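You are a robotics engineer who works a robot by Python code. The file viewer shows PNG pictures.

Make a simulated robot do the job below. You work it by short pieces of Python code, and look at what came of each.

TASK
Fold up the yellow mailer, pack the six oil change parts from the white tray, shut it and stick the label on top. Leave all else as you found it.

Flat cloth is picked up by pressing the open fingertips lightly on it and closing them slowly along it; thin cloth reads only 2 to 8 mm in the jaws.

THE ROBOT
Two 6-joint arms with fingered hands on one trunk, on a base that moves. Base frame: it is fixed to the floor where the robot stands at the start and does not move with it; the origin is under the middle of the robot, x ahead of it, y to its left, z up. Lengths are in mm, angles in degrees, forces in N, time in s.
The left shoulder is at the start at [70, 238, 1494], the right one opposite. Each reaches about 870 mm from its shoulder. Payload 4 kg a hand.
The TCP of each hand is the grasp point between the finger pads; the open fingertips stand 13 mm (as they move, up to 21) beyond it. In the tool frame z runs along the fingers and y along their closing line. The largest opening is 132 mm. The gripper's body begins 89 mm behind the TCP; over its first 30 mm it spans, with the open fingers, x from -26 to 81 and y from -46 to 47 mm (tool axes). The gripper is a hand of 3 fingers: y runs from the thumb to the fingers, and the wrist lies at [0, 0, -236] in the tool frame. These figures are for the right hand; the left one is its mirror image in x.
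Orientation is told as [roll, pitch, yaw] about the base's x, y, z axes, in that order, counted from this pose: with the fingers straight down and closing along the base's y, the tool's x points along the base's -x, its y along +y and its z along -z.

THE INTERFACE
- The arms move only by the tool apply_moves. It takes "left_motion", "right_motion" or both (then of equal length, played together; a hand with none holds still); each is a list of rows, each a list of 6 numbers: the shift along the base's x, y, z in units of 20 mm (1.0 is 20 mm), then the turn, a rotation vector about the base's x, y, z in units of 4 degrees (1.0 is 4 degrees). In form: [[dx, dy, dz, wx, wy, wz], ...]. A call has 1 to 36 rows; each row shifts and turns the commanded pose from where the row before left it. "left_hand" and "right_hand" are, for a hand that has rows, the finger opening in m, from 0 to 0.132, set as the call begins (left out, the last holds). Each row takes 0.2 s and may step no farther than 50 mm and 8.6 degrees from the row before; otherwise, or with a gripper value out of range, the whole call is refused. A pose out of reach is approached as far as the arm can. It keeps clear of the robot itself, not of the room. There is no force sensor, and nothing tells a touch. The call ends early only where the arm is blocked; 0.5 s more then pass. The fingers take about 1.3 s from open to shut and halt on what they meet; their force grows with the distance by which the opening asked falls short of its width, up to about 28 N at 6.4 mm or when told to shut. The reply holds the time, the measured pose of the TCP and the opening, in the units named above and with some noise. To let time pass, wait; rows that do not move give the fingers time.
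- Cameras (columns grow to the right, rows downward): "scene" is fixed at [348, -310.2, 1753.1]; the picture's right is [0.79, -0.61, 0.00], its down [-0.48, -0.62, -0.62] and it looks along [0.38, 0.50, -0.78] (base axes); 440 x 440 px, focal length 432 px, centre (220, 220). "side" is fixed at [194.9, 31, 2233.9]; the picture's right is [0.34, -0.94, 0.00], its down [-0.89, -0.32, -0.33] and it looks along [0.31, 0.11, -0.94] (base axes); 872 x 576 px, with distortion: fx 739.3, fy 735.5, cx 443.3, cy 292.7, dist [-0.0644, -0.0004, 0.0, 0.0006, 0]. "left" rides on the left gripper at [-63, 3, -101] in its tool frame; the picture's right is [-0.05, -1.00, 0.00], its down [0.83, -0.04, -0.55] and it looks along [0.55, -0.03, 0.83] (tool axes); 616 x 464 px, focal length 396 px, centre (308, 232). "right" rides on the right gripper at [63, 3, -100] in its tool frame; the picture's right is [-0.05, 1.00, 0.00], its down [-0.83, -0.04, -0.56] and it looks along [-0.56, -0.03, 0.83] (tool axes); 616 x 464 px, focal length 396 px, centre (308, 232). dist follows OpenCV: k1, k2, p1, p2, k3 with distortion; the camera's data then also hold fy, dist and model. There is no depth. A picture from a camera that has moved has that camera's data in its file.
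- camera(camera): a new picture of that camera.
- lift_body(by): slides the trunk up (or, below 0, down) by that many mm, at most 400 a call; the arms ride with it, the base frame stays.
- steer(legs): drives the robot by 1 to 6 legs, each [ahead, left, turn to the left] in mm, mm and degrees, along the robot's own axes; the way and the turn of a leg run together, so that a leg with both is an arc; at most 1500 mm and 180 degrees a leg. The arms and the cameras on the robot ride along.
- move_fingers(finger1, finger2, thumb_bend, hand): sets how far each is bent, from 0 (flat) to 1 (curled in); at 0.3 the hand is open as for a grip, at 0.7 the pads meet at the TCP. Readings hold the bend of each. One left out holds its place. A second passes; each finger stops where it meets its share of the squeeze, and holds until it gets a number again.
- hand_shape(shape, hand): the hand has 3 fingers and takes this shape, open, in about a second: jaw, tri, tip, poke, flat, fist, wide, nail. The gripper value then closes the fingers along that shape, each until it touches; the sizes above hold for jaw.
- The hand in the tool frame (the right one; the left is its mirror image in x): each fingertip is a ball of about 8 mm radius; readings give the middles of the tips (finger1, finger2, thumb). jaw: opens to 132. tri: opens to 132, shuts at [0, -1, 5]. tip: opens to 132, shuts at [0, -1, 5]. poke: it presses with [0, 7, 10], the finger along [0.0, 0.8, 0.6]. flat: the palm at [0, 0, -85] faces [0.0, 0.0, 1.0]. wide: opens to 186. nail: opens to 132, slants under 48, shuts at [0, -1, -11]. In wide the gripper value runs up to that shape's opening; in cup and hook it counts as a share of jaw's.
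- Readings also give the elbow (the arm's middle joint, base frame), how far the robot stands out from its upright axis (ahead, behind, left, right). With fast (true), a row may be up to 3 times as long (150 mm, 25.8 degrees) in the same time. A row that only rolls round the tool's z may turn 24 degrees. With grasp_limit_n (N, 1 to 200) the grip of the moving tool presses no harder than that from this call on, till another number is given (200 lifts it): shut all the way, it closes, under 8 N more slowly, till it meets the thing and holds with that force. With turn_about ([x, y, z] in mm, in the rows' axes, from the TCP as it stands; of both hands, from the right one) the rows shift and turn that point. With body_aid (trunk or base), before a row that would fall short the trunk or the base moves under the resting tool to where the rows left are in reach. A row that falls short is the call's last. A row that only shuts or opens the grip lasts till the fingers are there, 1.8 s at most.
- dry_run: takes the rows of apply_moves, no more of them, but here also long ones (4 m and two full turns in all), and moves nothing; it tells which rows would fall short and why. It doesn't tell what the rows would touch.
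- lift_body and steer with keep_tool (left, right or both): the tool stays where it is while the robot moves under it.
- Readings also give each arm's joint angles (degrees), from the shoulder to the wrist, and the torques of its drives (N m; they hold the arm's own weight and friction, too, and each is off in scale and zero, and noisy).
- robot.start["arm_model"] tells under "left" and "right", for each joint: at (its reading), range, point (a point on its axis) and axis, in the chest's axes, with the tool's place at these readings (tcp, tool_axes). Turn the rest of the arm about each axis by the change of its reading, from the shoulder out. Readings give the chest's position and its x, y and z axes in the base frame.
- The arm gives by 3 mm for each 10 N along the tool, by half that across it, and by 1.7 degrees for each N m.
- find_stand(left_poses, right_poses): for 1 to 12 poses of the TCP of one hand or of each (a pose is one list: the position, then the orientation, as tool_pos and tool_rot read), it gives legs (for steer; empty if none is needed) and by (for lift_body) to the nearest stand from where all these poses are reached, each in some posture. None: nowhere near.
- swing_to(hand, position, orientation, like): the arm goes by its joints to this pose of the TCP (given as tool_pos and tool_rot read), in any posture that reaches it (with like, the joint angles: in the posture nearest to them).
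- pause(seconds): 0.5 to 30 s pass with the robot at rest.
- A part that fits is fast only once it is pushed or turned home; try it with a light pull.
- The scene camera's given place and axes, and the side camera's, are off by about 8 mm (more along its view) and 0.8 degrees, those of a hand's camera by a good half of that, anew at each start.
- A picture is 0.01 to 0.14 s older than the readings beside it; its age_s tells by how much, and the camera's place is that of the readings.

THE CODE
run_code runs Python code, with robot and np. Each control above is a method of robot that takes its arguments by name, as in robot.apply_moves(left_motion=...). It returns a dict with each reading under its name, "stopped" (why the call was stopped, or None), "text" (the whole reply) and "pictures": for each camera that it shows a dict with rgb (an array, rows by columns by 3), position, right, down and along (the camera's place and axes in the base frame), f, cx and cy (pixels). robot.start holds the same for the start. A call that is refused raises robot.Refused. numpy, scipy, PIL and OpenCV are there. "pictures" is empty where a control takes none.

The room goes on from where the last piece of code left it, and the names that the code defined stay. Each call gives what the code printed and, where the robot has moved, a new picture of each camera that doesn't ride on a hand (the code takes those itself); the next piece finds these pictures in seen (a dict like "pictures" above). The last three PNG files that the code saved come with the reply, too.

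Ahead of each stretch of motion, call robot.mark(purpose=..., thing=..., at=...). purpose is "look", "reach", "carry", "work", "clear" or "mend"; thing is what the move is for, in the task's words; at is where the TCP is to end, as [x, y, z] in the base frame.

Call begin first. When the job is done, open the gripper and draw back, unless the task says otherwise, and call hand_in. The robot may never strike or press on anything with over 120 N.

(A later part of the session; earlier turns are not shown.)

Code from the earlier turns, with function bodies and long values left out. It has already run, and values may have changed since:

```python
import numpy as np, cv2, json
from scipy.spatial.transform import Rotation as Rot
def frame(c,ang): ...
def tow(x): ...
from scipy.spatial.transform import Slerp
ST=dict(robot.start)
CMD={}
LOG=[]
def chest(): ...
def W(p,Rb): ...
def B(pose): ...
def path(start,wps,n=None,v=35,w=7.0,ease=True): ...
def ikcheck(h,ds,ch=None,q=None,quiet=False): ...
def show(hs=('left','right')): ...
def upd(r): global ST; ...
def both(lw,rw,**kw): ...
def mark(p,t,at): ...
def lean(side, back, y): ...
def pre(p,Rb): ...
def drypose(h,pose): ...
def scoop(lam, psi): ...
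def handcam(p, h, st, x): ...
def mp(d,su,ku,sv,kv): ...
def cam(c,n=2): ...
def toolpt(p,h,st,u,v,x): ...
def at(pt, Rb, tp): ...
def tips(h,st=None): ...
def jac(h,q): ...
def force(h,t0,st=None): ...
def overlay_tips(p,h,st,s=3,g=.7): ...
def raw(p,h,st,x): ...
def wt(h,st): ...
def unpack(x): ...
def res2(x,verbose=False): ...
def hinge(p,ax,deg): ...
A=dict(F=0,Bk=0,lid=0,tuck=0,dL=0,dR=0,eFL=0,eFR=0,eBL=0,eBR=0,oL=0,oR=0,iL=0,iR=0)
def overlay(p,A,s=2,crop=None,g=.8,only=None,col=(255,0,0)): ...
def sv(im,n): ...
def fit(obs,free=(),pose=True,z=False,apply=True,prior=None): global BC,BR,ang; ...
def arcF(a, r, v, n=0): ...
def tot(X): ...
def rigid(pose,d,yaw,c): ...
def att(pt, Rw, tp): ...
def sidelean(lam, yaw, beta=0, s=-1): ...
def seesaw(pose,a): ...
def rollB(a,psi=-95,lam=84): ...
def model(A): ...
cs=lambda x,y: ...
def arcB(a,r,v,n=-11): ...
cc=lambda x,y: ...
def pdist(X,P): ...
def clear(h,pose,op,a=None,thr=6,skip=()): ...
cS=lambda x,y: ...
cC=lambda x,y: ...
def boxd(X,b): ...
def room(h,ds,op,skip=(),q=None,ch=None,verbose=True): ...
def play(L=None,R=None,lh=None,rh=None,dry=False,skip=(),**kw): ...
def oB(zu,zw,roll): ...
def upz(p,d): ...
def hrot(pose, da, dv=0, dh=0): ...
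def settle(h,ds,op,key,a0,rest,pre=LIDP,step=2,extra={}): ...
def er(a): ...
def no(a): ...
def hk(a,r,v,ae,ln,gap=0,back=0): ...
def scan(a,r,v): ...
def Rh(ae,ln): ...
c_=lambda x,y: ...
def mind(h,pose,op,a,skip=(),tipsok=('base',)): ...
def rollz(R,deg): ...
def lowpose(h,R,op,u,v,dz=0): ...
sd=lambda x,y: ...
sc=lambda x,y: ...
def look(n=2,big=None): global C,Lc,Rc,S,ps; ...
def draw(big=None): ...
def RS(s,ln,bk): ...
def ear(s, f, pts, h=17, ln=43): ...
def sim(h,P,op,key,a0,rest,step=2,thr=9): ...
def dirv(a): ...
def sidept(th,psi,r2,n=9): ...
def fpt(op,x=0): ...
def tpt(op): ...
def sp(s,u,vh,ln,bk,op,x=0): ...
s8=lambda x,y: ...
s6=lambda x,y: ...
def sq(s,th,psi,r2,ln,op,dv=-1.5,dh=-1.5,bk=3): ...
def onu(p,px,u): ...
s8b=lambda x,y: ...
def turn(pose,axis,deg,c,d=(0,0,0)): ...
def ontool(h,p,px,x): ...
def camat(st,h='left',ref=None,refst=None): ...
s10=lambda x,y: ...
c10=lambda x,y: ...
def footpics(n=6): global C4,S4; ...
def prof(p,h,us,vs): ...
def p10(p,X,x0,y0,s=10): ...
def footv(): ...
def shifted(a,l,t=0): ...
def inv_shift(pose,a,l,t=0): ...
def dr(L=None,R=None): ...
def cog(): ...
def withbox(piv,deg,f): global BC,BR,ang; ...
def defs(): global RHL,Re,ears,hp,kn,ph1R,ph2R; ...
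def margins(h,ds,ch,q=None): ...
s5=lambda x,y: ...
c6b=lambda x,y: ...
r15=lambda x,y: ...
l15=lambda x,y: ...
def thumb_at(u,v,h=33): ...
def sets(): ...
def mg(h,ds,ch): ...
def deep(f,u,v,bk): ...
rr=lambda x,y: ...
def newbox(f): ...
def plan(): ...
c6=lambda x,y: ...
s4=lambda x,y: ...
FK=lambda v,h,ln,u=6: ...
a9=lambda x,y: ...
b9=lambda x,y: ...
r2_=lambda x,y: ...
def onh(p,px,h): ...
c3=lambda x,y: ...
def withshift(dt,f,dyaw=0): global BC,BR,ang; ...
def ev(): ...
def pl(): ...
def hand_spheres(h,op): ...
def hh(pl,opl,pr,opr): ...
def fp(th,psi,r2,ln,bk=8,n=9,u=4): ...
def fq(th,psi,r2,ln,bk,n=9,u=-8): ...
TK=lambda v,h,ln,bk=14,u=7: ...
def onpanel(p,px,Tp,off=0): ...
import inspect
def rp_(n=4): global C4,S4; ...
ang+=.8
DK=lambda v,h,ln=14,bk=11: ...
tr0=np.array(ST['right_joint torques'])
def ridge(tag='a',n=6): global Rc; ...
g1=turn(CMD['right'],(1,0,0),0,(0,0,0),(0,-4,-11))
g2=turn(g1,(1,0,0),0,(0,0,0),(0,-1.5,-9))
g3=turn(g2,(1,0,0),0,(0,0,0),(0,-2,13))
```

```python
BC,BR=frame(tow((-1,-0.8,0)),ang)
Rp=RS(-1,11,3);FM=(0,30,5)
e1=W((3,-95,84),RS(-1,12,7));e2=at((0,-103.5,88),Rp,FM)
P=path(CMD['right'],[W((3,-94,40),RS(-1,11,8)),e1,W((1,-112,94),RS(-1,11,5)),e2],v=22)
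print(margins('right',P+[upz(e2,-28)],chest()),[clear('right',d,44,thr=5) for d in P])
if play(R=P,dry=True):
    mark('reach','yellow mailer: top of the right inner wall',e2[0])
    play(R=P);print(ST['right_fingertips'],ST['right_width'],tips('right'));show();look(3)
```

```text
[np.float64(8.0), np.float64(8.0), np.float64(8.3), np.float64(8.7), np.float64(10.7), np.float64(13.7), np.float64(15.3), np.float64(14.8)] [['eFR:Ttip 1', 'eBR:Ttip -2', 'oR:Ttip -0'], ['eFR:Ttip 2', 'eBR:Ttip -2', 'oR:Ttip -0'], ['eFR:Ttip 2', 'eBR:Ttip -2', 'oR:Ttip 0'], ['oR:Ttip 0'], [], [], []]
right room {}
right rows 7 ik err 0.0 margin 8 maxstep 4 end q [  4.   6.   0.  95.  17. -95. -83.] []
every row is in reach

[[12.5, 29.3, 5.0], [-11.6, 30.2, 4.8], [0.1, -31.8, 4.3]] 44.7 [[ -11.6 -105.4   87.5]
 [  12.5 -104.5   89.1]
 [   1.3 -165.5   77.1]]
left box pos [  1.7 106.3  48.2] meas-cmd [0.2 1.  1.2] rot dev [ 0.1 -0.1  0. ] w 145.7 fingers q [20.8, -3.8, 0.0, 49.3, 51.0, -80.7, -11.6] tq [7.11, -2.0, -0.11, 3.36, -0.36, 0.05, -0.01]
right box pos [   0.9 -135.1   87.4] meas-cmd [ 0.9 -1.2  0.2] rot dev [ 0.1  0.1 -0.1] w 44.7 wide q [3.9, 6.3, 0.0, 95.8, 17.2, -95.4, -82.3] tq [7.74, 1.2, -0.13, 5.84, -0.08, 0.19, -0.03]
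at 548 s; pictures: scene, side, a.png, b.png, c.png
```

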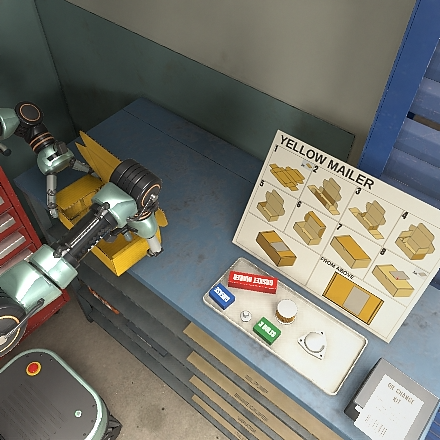

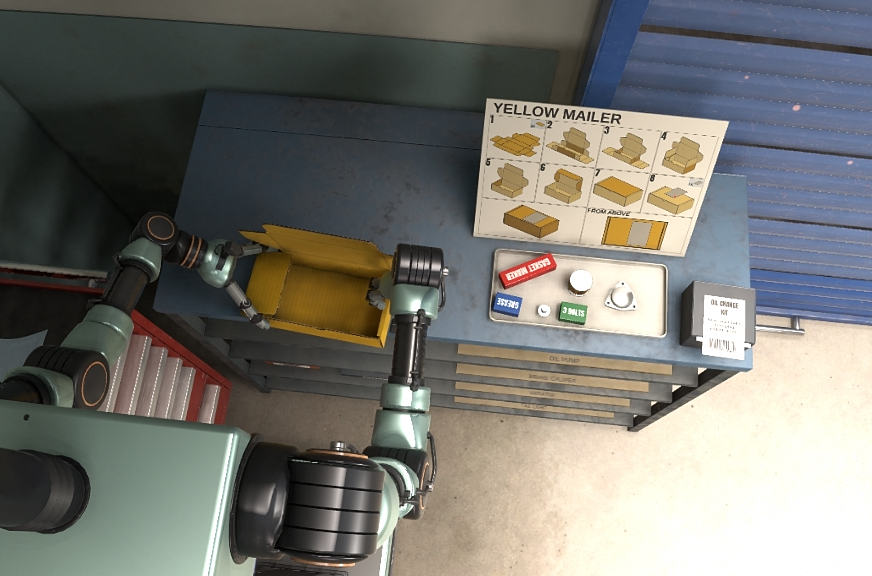

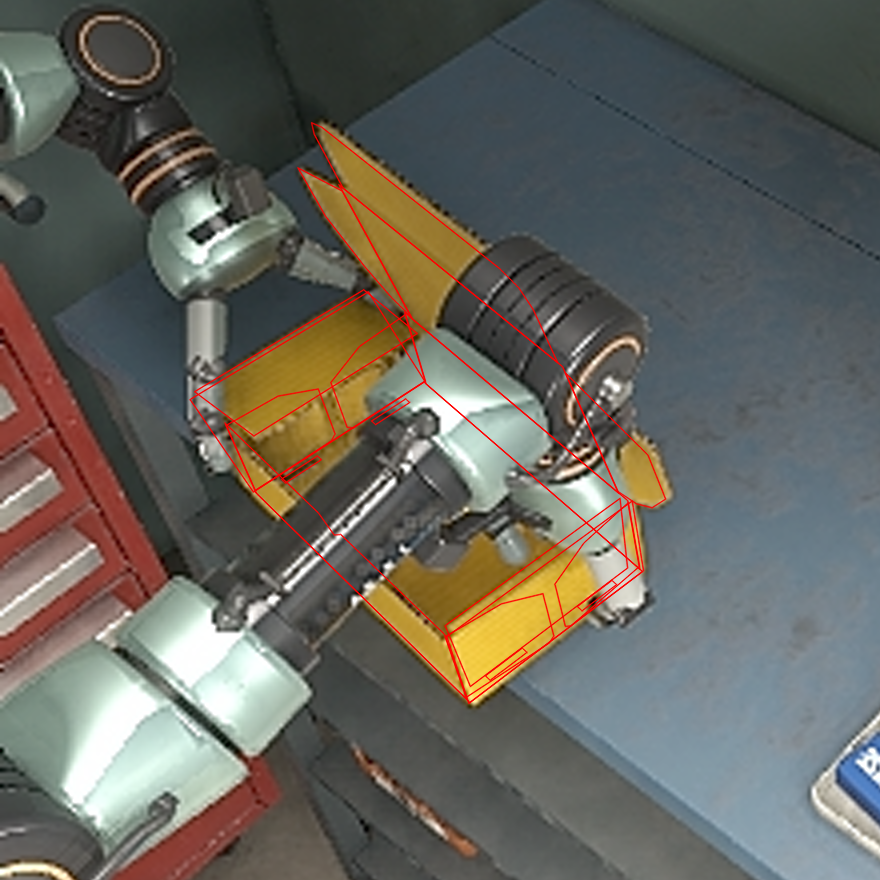

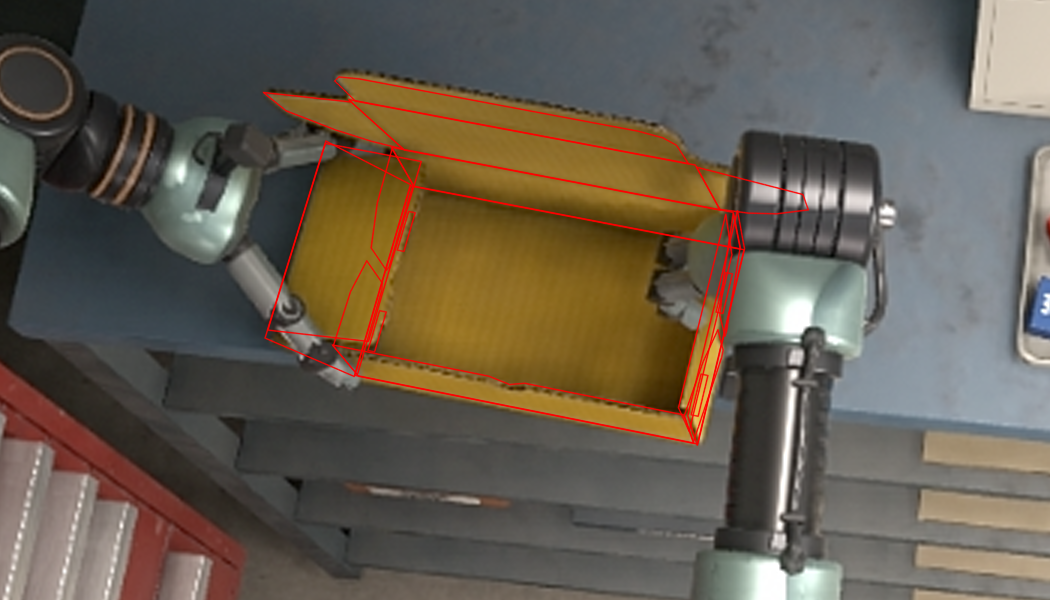

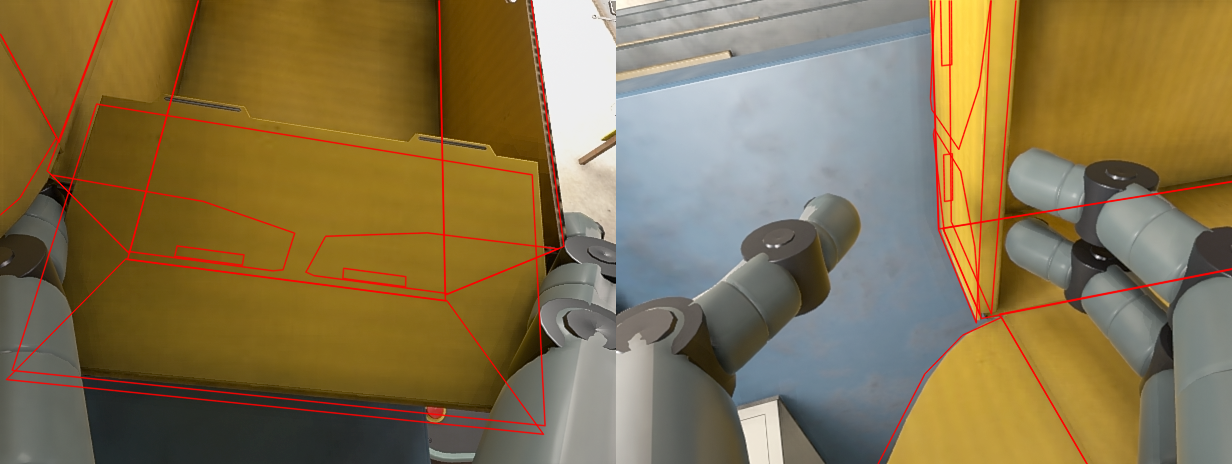

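```python
tr0=np.array(ST['right_joint torques'])
e3=turn(e2,(1,0,0),0,(0,0,0),(0,-0.3,-9));e4=turn(e2,(1,0,0),0,(0,0,0),(0,-0.3,-28))
mark('work','yellow mailer: press the top of the right inner wall down',e3[0])
play(R=path(CMD['right'],[e3,e4],v=5));print(ST['right_fingertips'],tips('right'),force('right',tr0));show();look(3)
```

```text
[[12.1, 31.4, 6.2], [-12.4, 33.1, 6.1], [0.1, -31.8, 4.3]] [[ -11.9 -101.8   59. ]
 [  12.6 -100.1   60.7]
 [   0.6 -164.1   49. ]] [-0.4  3.9  1.4]
left box pos [  1.8 105.3  48.8] meas-cmd [0.2 0.  1.8] rot dev [ 0.1 -0.1  0. ] w 145.6 fingers q [20.9, -4.0, 0.0, 49.2, 50.9, -80.6, -11.5] tq [7.81, -0.45, -0.13, 2.98, -0.6, -0.03, -0.05]
right box pos [   0.2 -133.8   59.5] meas-cmd [0.1 0.4 0.3] rot dev [ 0.4  0.1 -0. ] w 46.1 wide q [3.6, 5.9, 0.0, 91.2, 17.0, -90.6, -83.7] tq [7.46, 3.65, -0.19, 4.94, -0.99, 0.15, -0.05]
at 550 s; pictures: scene, side, a.png, b.png, c.png
```

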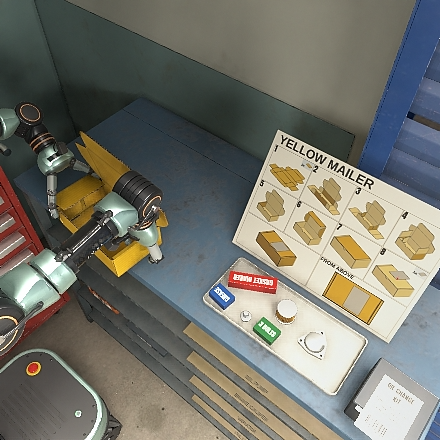

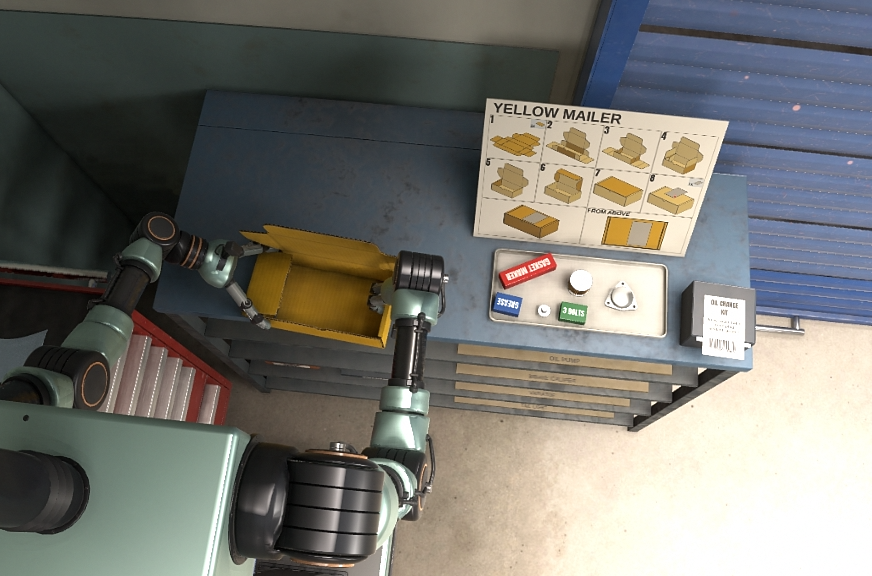

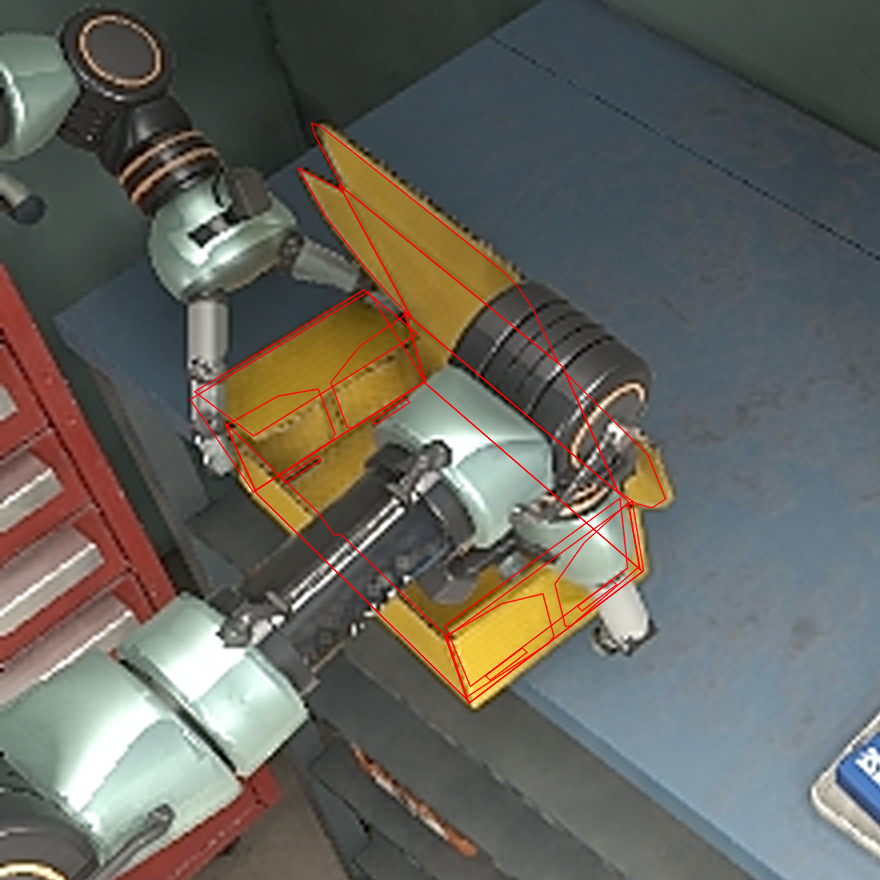

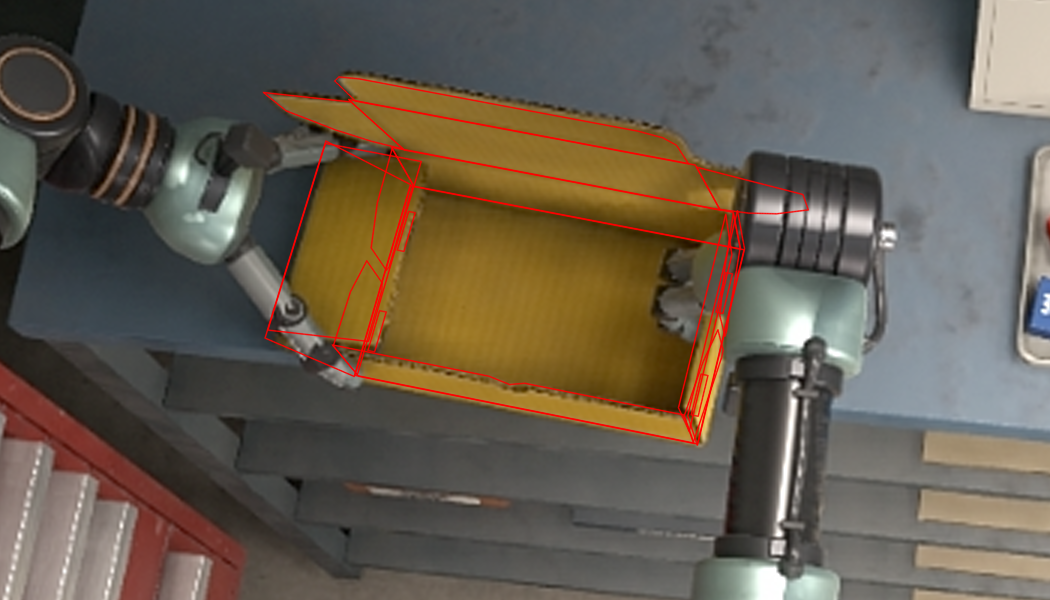

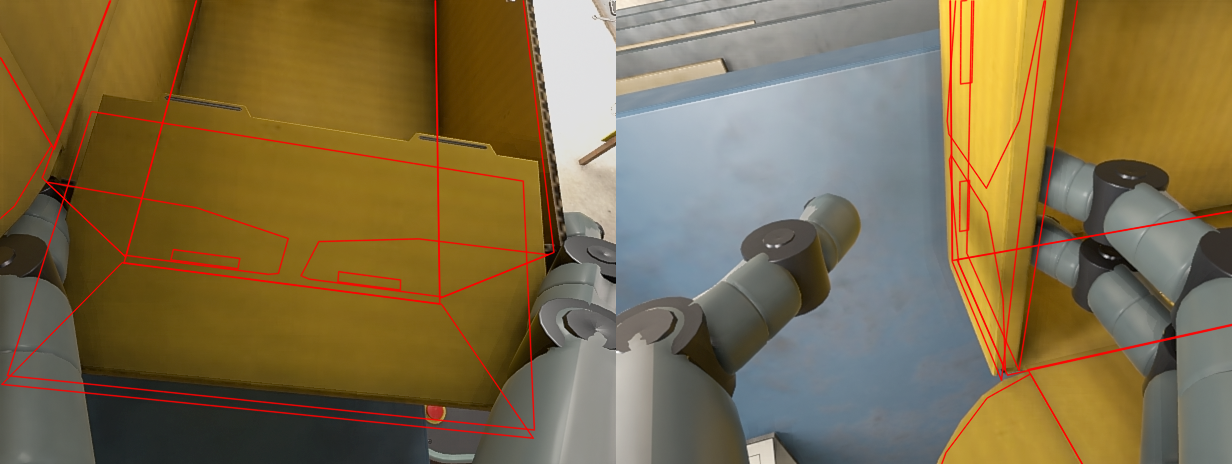

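```python
e2=at((0,-108,86),RS(-1,9,3),FM)
P=path(CMD['right'],[turn(e4,(1,0,0),0,(0,0,0),(0,8,6)),at((0,-97,85),RS(-1,10,3),FM),e2],v=14)
mark('mend','yellow mailer: top of the right inner wall',e2[0])
play(R=P);print(ST['right_fingertips'],tips('right'));show();look(3)
Rc=cam('right',4);sv(overlay(Rc,A,4,crop=(330,0,500,260)),'a.png')
```

```text
[[11.5, 29.1, 5.6], [-12.4, 29.8, 5.4], [0.1, -31.8, 4.3]] [[ -11.4 -109.7   83.8]
 [  12.5 -109.    85.3]
 [   0.3 -170.    76.1]]
left box pos [  1.9 105.   48.6] meas-cmd [ 0.4 -0.3  1.6] rot dev [ 0.1  0.  -0.1] w 145.0 fingers q [20.9, -3.9, 0.0, 49.1, 51.0, -80.6, -11.6] tq [7.55, -0.65, -0.11, 3.43, -0.42, -0.04, -0.06]
right box pos [   0.  -139.3   85.3] meas-cmd [ 0.  -0.9 -0.9] rot dev [ 0.1  0.1 -0.1] w 44.2 wide q [3.9, 5.7, 0.0, 95.9, 14.4, -95.7, -82.6] tq [8.54, 1.01, -0.12, 5.42, -0.06, 0.17, -0.05]
at 551 s; pictures: scene, side, b.png, c.png, a.png
```

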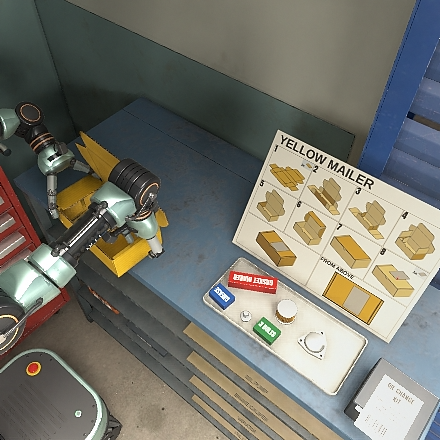

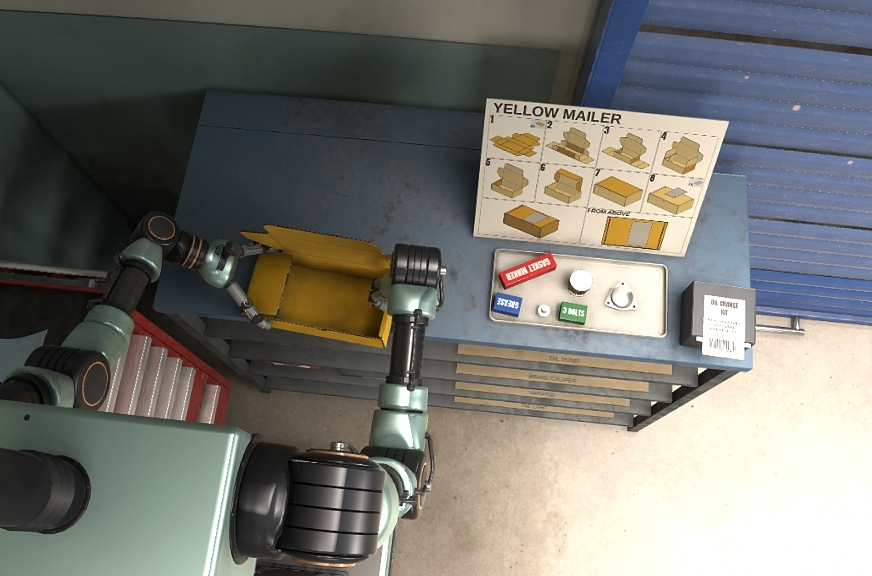

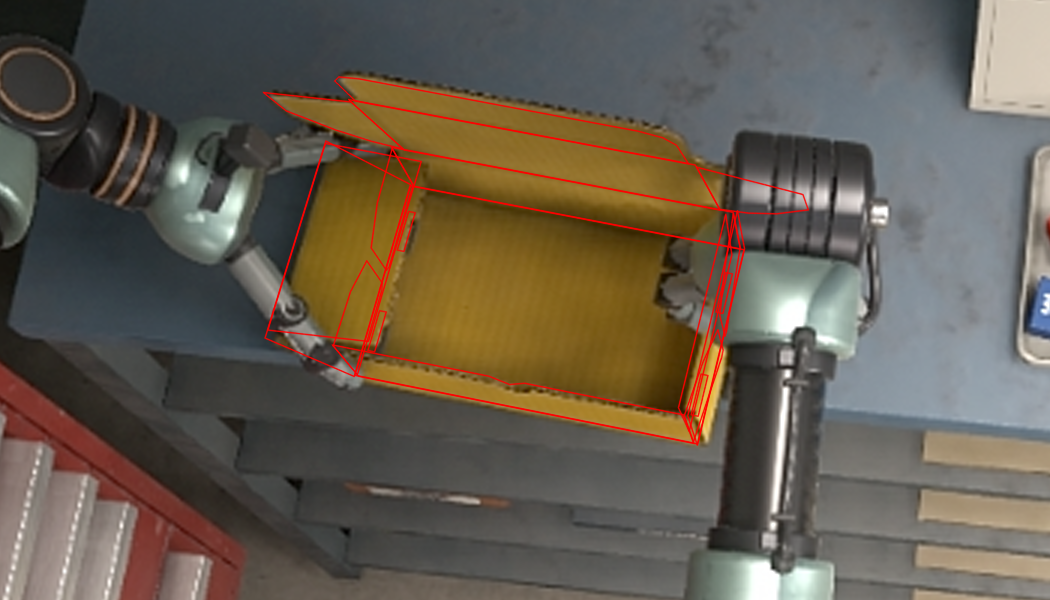

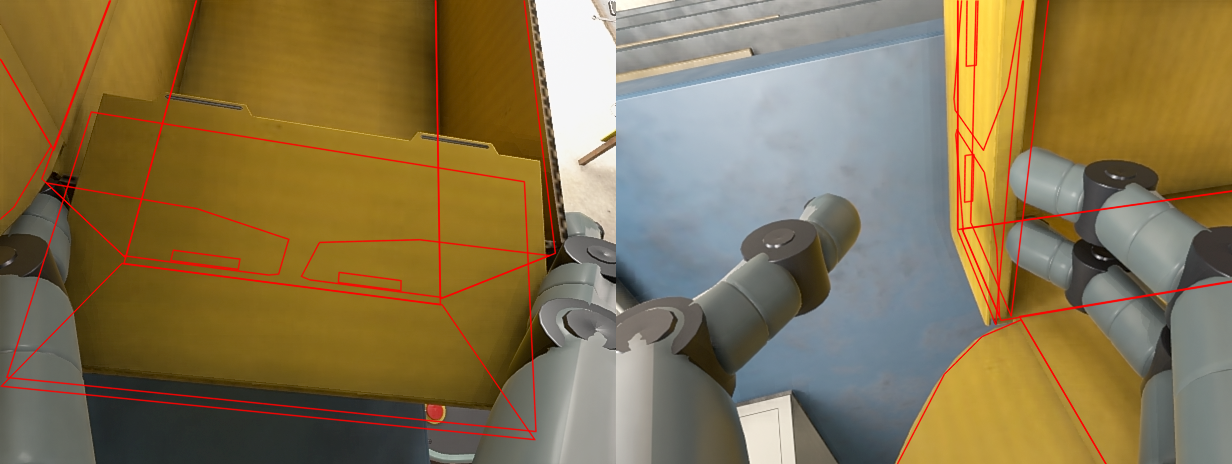

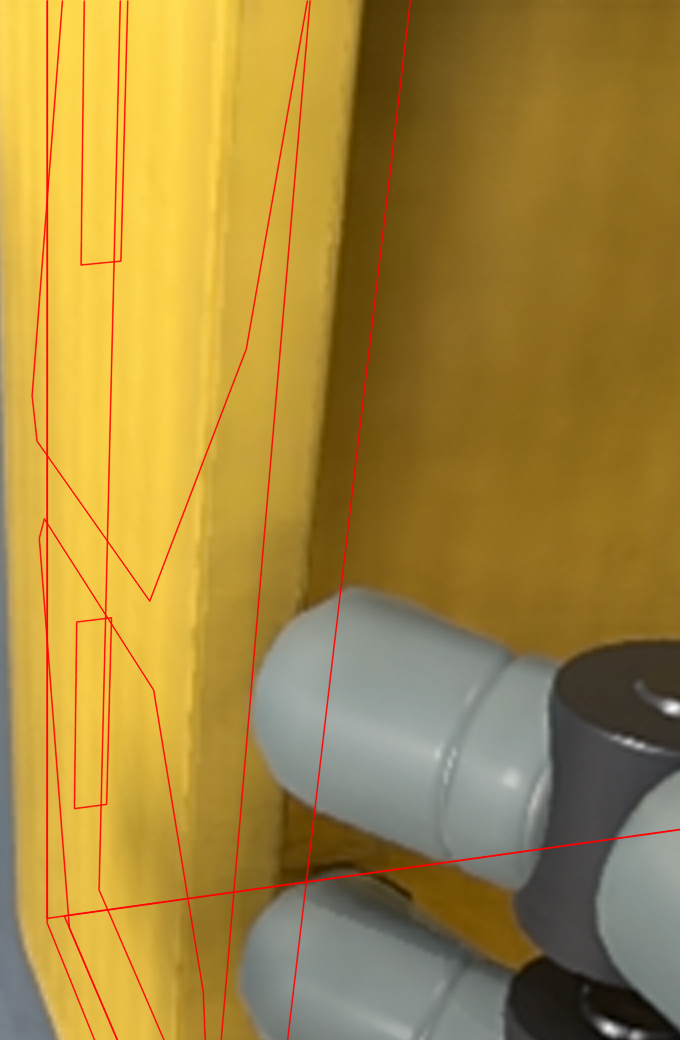

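```python
vi=np.mean([onh(Rc,px,71)[1] for px in((420,0),(412,85),(406,150))]);vo=np.mean([onh(Rc,px,71)[1] for px in((385,0),(381,110))]);print(vi,vo)
vt=vi-3.6
e2=at((0,vt+0.9,85),RS(-1,9,3),FM);e3=upz(e2,-6);e4=upz(e2,-14)
tr0=np.array(ST['right_joint torques'])
mark('work','yellow mailer: press the top of the right inner wall down',e3[0])
play(R=path(CMD['right'],[e2,e3,e4],v=4));print(ST['right_fingertips'],tips('right'),force('right',tr0));show()
Rc=cam('right',4);sv(overlay(Rc,A,4,crop=(330,0,500,260)),'a.png')
print([onh(Rc,px,71)[1] for px in((420,0),(412,85),(406,150))])
```

```text
-109.56270706063162 -118.46700463727734
[[11.4, 30.5, 3.8], [-12.4, 29.8, 5.4], [0.1, -31.8, 4.3]] [[ -10.3 -113.7   78.4]
 [  13.5 -114.1   78. ]
 [   1.6 -175.    67.8]] [-1.2  1.6 14. ]
left box pos [  1.6 104.9  48.9] meas-cmd [ 0.1 -0.4  1.9] rot dev [ 0.1 -0.  -0. ] w 144.5 fingers q [21.2, -4.0, 0.0, 48.6, 51.0, -80.5, -11.7] tq [7.29, -0.21, -0.13, 3.45, -0.47, -0.38, -0.04]
right box pos [   1.2 -144.4   77.5] meas-cmd [ 1.2 -1.7  6.3] rot dev [0.9 0.1 0.2] w 46.1 wide q [3.9, 7.0, 0.0, 94.2, 16.6, -94.0, -83.0] tq [3.41, 2.69, -0.17, 1.06, -0.82, 0.23, -0.03]
[np.float64(-116.00113685997735), np.float64(-115.71866821421516), np.float64(-115.41376533027156)]
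at 553 s; pictures: scene, side, a.png
```

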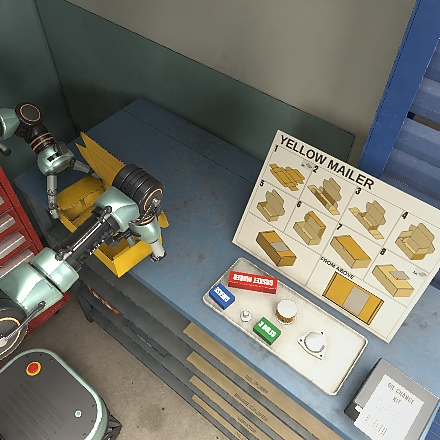

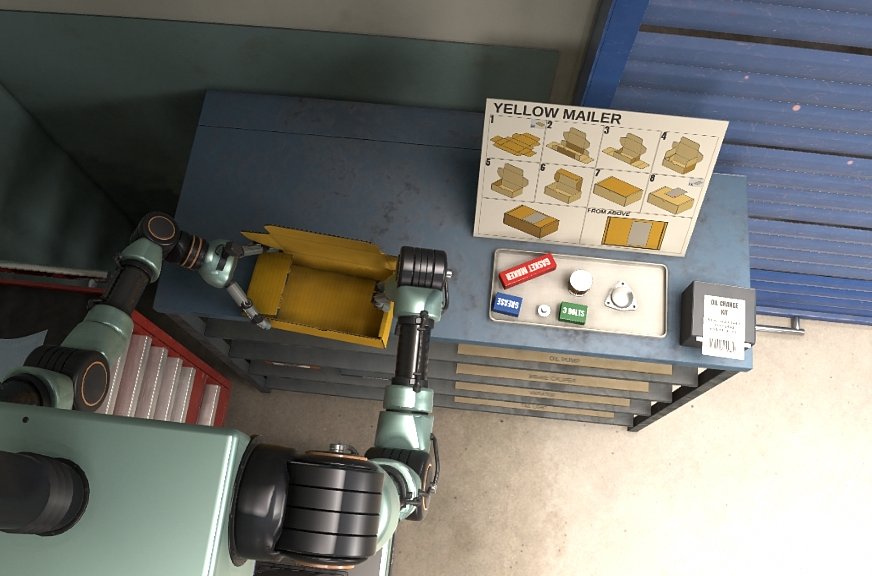

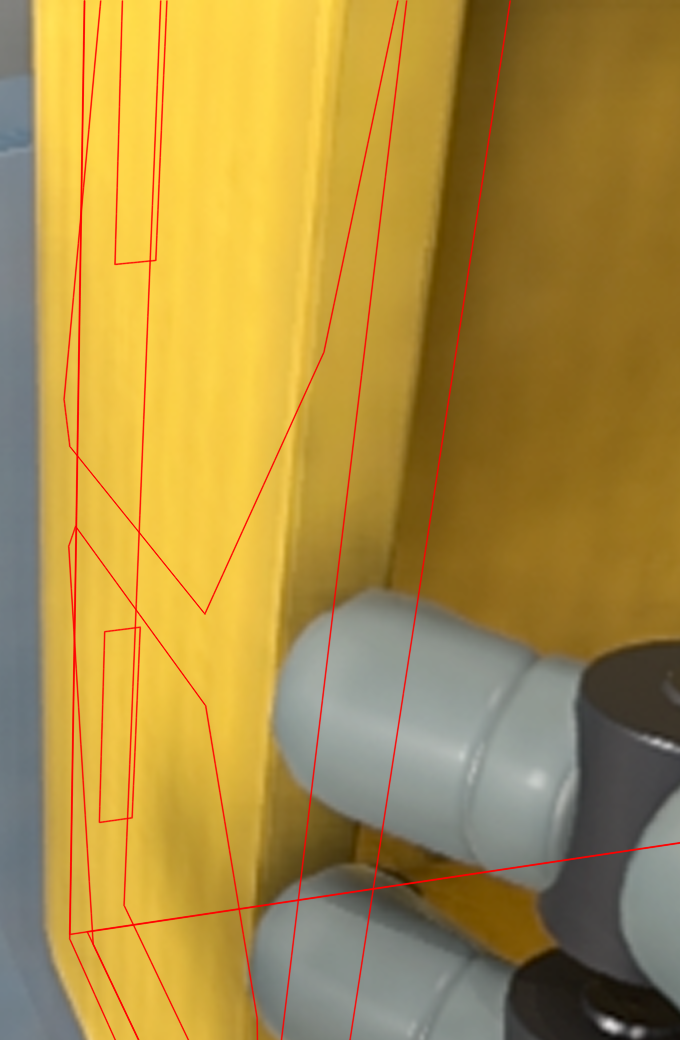

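```python
e5=turn(e4,(1,0,0),0,(0,0,0),(0,1.0,-15))
play(R=path(CMD['right'],[e5],v=5));print(ST['right_fingertips'],tips('right'),force('right',tr0));show()
Rc=cam('right',4);sv(overlay(Rc,A,4,crop=(330,0,500,260)),'a.png')
```

```text
[[12.3, 29.0, 2.6], [-12.4, 29.8, 5.4], [0.1, -31.8, 4.3]] [[  -9.5 -111.3   77.8]
 [  15.3 -109.8   76.4]
 [   3.7 -170.5   64.7]] [-5.3  2.1 39.5]
left box pos [  0.5 105.5  48.8] meas-cmd [-1.   0.2  1.8] rot dev [ 0.  -0.1 -0.1] w 144.2 fingers q [21.5, -3.9, 0.0, 47.9, 51.1, -80.2, -11.9] tq [7.16, -0.71, -0.12, 3.76, -0.15, -0.95, -0.06]
right box pos [   3.1 -140.2   75.2] meas-cmd [ 3.1  1.5 19. ] rot dev [2.4 0.2 0.5] w 45.6 wide q [4.5, 7.3, 0.0, 92.4, 18.5, -92.9, -83.6] tq [-4.53, 2.82, -0.25, -6.23, -2.45, 0.73, -0.07]
at 555 s; pictures: scene, side, a.png
```

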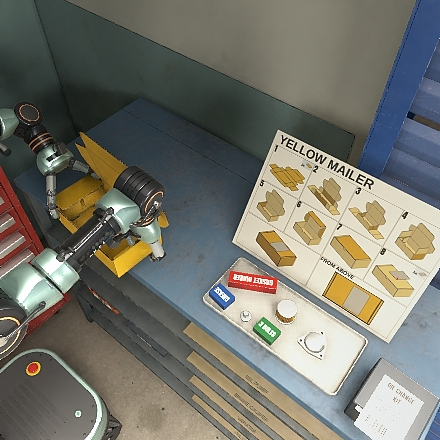

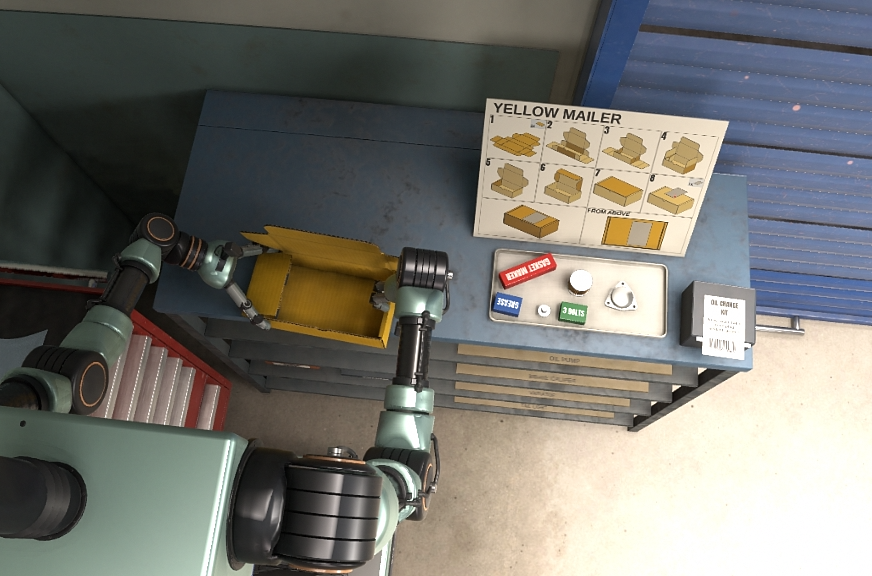

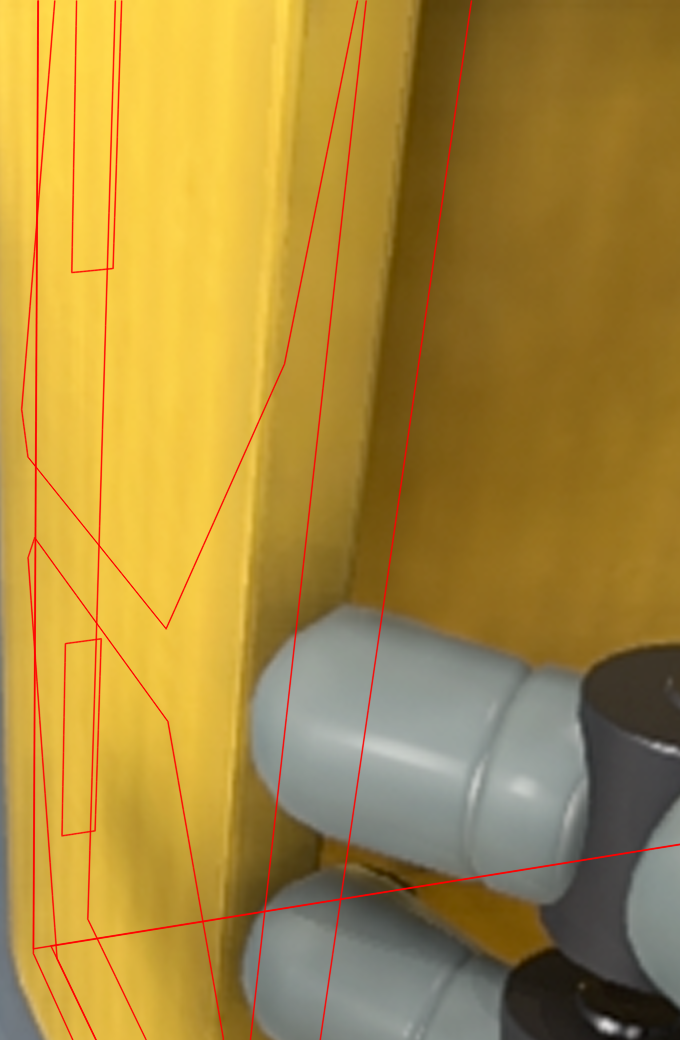

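```python
BC,BR=frame(tow((0,-3.3,0)),ang);A.update(oR=89,iR=180,eFR=90,eBR=90)
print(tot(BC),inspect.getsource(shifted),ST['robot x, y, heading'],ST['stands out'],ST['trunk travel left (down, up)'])
TL_=(0,-23,4)
LK=lambda v,h,ln,bk=10,u=3:at((u,v,h),RS(1,ln,bk),TL_)
LP=[LK(175,25,60,8),LK(157,38,60,8),LK(142,52,40),LK(120,57,20),LK(121,32,14),LK(126,11,11,8),upz(LK(126,11,11,8),-20),at((0,109,85),RS(1,9,3),(0,30,5)),at((0,109,56),RS(1,9,3),(0,30,5))]
RVv=rollz(lean(-54,4,(1,0,0)),6);rb=W((2,-140,42),RVv);rc=W((2,-102,37),RVv)
qL=np.array([5,0,0,90,20,-80,90.])
for a_ in(0,50,100):
  for l_ in(0,-140,-160,-180,-200):
    ch=shifted(a_,l_,0);print(a_,l_,[float(x) for x in margins('left',LP[::-1],ch,qL)][::-1],[float(x) for x in margins('right',[rb,rc],ch,np.array([20,0,0,50,-50,-80,10.]))])
```

```text
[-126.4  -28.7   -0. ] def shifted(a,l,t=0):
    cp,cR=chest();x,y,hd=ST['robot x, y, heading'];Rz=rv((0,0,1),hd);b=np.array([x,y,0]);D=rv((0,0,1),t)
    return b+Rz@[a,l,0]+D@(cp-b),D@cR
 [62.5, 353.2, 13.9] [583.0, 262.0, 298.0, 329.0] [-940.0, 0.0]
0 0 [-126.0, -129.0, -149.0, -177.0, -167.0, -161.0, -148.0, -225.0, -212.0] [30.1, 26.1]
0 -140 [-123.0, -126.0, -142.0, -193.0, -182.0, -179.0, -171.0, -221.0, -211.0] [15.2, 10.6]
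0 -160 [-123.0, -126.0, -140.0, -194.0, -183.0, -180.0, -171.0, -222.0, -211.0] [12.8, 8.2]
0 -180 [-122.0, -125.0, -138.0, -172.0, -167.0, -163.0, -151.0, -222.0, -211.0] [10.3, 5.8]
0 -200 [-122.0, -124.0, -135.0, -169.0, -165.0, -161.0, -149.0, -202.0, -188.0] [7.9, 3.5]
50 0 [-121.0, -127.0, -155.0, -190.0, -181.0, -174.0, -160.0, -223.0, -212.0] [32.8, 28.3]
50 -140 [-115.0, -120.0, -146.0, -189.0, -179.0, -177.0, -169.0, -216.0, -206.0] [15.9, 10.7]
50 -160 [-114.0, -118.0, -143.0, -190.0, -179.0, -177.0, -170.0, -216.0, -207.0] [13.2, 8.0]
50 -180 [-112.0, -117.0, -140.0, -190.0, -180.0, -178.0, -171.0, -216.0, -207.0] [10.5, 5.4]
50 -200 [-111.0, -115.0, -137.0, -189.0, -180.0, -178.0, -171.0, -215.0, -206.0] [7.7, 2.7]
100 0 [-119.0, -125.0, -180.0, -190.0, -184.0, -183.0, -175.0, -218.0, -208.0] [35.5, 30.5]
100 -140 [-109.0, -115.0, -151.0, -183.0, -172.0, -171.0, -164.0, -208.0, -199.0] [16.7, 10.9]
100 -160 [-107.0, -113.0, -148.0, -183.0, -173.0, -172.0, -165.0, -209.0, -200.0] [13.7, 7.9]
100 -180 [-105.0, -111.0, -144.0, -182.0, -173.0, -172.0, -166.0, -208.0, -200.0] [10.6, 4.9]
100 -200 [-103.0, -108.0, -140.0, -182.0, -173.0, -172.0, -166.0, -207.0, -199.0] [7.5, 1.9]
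at 555 s; pictures: none, as the robot has not moved
```

```python
qL=np.array(LOG[183]['left_joint angles']);qR=np.array(LOG[183]['right_joint angles']);print(qL,qR)
for a_ in(0,50,100):
  for l_ in(-140,-160,-180,-200):
    ch=shifted(a_,l_,0);print(a_,l_,[float(x) for x in margins('left',LP[::-1],ch,qL)][::-1],[float(x) for x in margins('right',[rb,rc],ch,qR)])
```

```text
[  3.2   0.4   0.   89.4  17.4 -80.1 -99.7] [  7.5  -2.5   0.   65.4  53.7 -73.8  -5.4]
0 -140 [-2.0, 24.5, 20.2, 7.3, 3.9, 3.2, 3.5, 6.4, 6.6] [15.2, 10.6]
0 -160 [-5.0, 25.8, 22.7, 10.4, 6.9, 6.0, 6.1, 9.5, 9.5] [12.8, 8.2]
0 -180 [-9.0, 15.9, 25.1, 13.5, 9.8, 8.7, 8.7, 12.6, 12.4] [10.3, 5.8]
0 -200 [-14.0, -3.0, 27.4, 16.6, 12.8, 11.5, 11.4, 15.7, 15.2] [7.9, 3.5]
50 -140 [25.8, 25.9, 22.0, 6.9, 3.0, 2.2, 2.7, 5.8, 6.1] [15.9, 10.7]
50 -160 [24.7, 24.9, 24.9, 10.6, 6.5, 5.4, 5.7, 9.5, 9.5] [13.2, 8.0]
50 -180 [23.6, 23.9, 27.6, 14.3, 9.9, 8.6, 8.7, 13.3, 12.9] [10.5, 5.4]
50 -200 [22.6, 22.7, 30.2, 17.9, 13.4, 11.8, 11.7, 16.9, 16.3] [7.7, 2.7]
100 -140 [26.8, 27.2, 24.0, 6.5, 2.0, 1.1, 1.7, 5.2, 5.6] [16.7, 10.9]
100 -160 [25.8, 26.4, 27.3, 10.8, 6.0, 4.8, 5.1, 9.6, 9.6] [13.7, 7.9]
100 -180 [24.6, 25.4, 30.5, 15.2, 10.1, 8.5, 8.6, 14.1, 13.6] [10.6, 4.9]
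100 -200 [23.4, 24.3, 33.5, 19.5, 14.1, 12.3, 12.0, 17.9, 17.6] [7.5, 1.9]
at 555 s; pictures: none, as the robot has not moved
```

```python
R0=B(CMD['right'])[1];sl=Slerp([0,1],Rot.from_matrix([R0,RVv]))
u0=at((0,-110,92),R0,FM);w1=W((-6,-182,92),sl(.55).as_matrix());w2=W((1,-182,56),RVv);rb=W((2,-140,43),RVv);rc=W((2,-102,37),RVv)
Pa=path(CMD['right'],[(*u0,14),w1],v=24,w=8.3);Pb=path(w1,[w2],v=24,w=8.3);Pc=path(w2,[rb,(*rc,14)],v=20)
print([clear('right',d,44,thr=8) for d in Pa]);print([clear('right',d,min(178,44+28*(i+1)),thr=8) for i,d in enumerate(Pb)]);print([clear('right',d,178,thr=5) for d in Pc],clear('right',rc,138,{'F':91,'Bk':91},thr=3))
if play(R=Pa+Pb+Pc,dry=True):
    mark('reach','yellow mailer: hold front and back wall upright at the right end',rc[0])
    play(R=Pa);play(R=Pb,rh=178);print(ST['right_width'],ST['right_fingertips']);look(2)
```

```text
[['eFR:Atip -2', 'eBR:Btip -1', 'oR:A2 -3', 'iR:B2 -8'], ['oR:Atip -1', 'iR:Atip -3'], [], [], [], [], ['dR:B0 5'], ['dR:B0 3'], ['dR:B1 3'], [], []]
[[], ['dR:A1 3'], ['dR:Atip -1'], [], [], [], []]
[[], [], [], [], [], ['oR:T1 3']] ['F:T2 -9', 'Bk:A2 -3', 'eFR:T2 -9', 'eBR:A2 -3', 'oR:T2 -9', 'iR:T2 -4']
right room {}
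right rows 24 ik err 0.0 margin 15 maxstep 7 end q [ 11.  17.   0.  56.  73. -79. -14.] []
every row is in reach

178.9 [[12.6, 96.7, -9.3], [-12.1, 98.5, -8.4], [-0.1, -97.9, -12.0]]
at 560 s; pictures: scene, side, a.png, b.png, c.png
```

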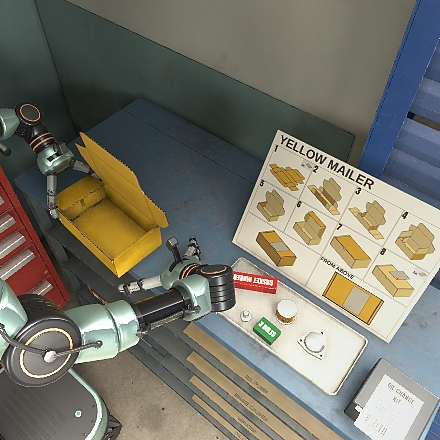

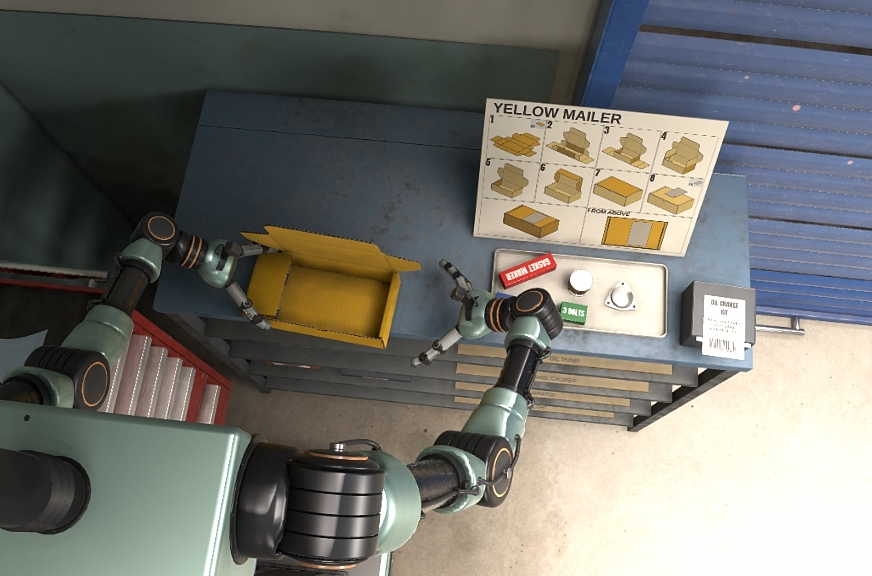

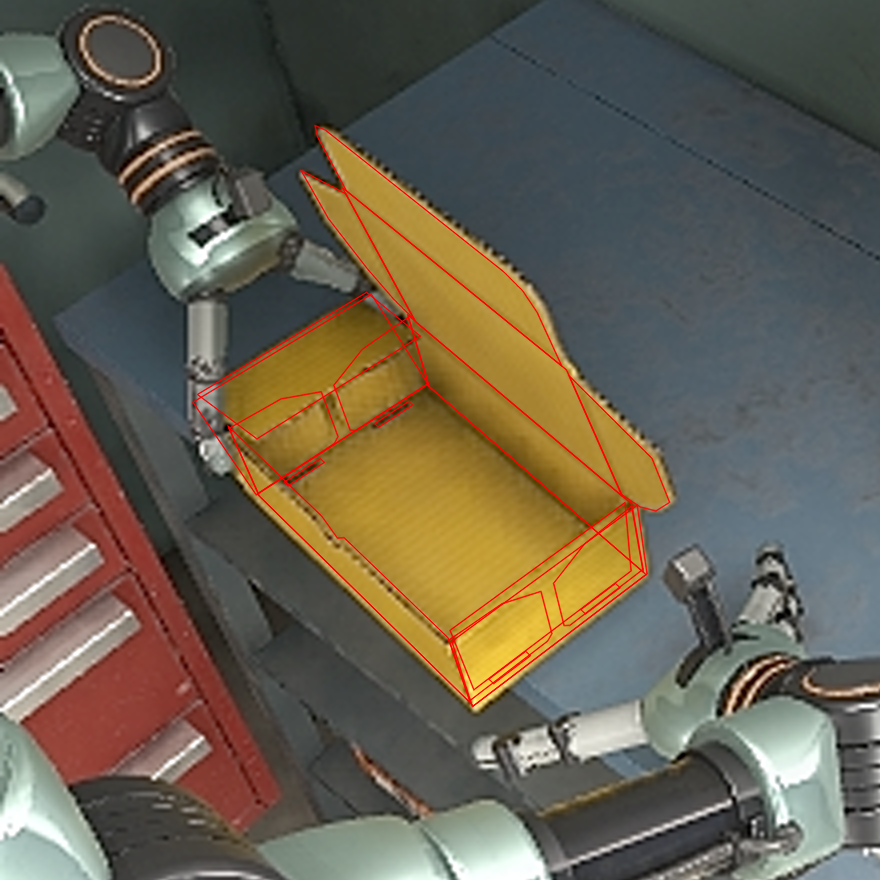

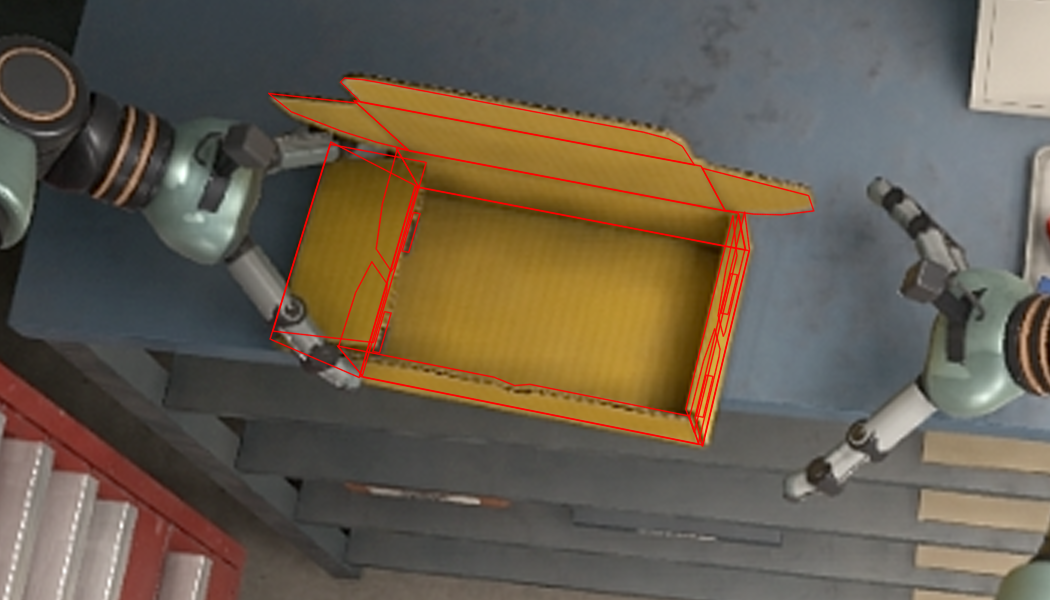

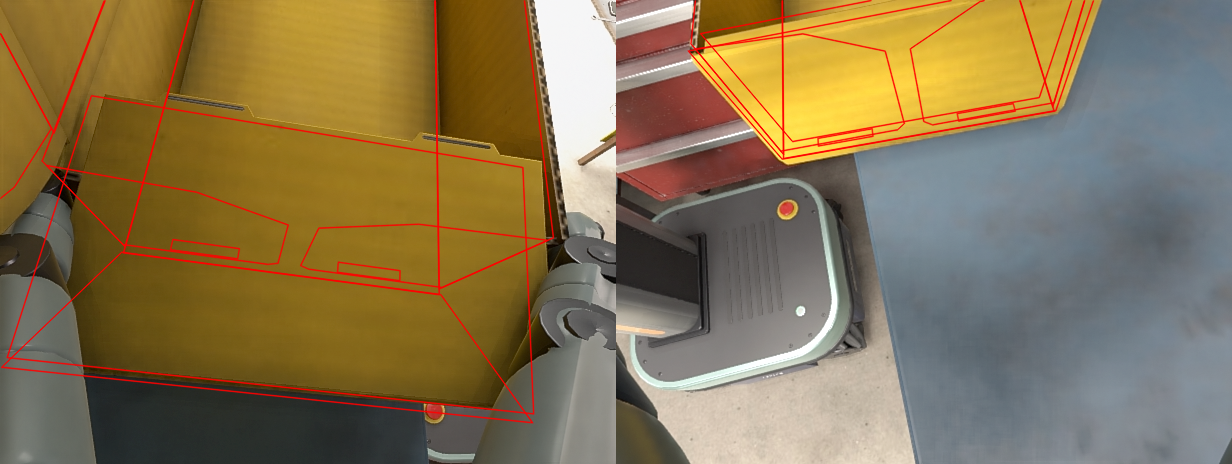

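```python
BC,BR=frame(tow((-1.5,-0.7,0)),ang+.2);ang+=.2
rb=W((1,-140,43),RVv);rc=W((1,-101,37),RVv)
Pc=path(CMD['right'],[rb,(*rc,14)],v=20)
play(R=Pc);print(tips('right'))
mark('work','yellow mailer: hold front and back wall upright at the right end',rc[0])
play(R=[rc],rh=124);print(ST['right_width'],ST['right_fingertips'],tips('right'),tips('left'));show();look(3)
```

```text
[[  98.9 -111.5   46. ]
 [  98.1 -125.3   25.4]
 [ -95.9 -101.9   48.9]]
143.4 [[11.7, 79.9, 2.2], [-11.6, 78.5, 2.3], [0.4, -78.1, 1.4]] [[  79.1 -101.8   40.5]
 [  75.2 -115.    21.6]
 [ -79.1  -93.6   41.2]] [[ 76.3 101.9  47. ]
 [ 95.  128.8  34. ]
 [-80.9 104.9  57.1]]
left box pos [  3.  109.9  48.4] meas-cmd [-0.4  0.6  1.4] rot dev [0.2 0.2 0. ] w 143.1 fingers q [21.0, -3.8, 0.0, 48.9, 51.0, -80.6, -11.4] tq [7.76, -1.64, -0.12, 2.84, -0.2, -0.32, -0.23]
right box pos [  -1.6 -102.6   37. ] meas-cmd [-2.6 -1.6  0. ] rot dev [ 0.2 -0.1 -0.1] w 143.4 wide q [8.6, 17.5, 0.0, 59.5, 74.2, -78.7, -13.1] tq [9.85, 3.14, -0.18, 4.88, 0.74, 0.41, 0.02]
at 563 s; pictures: scene, side, a.png, b.png, c.png
```

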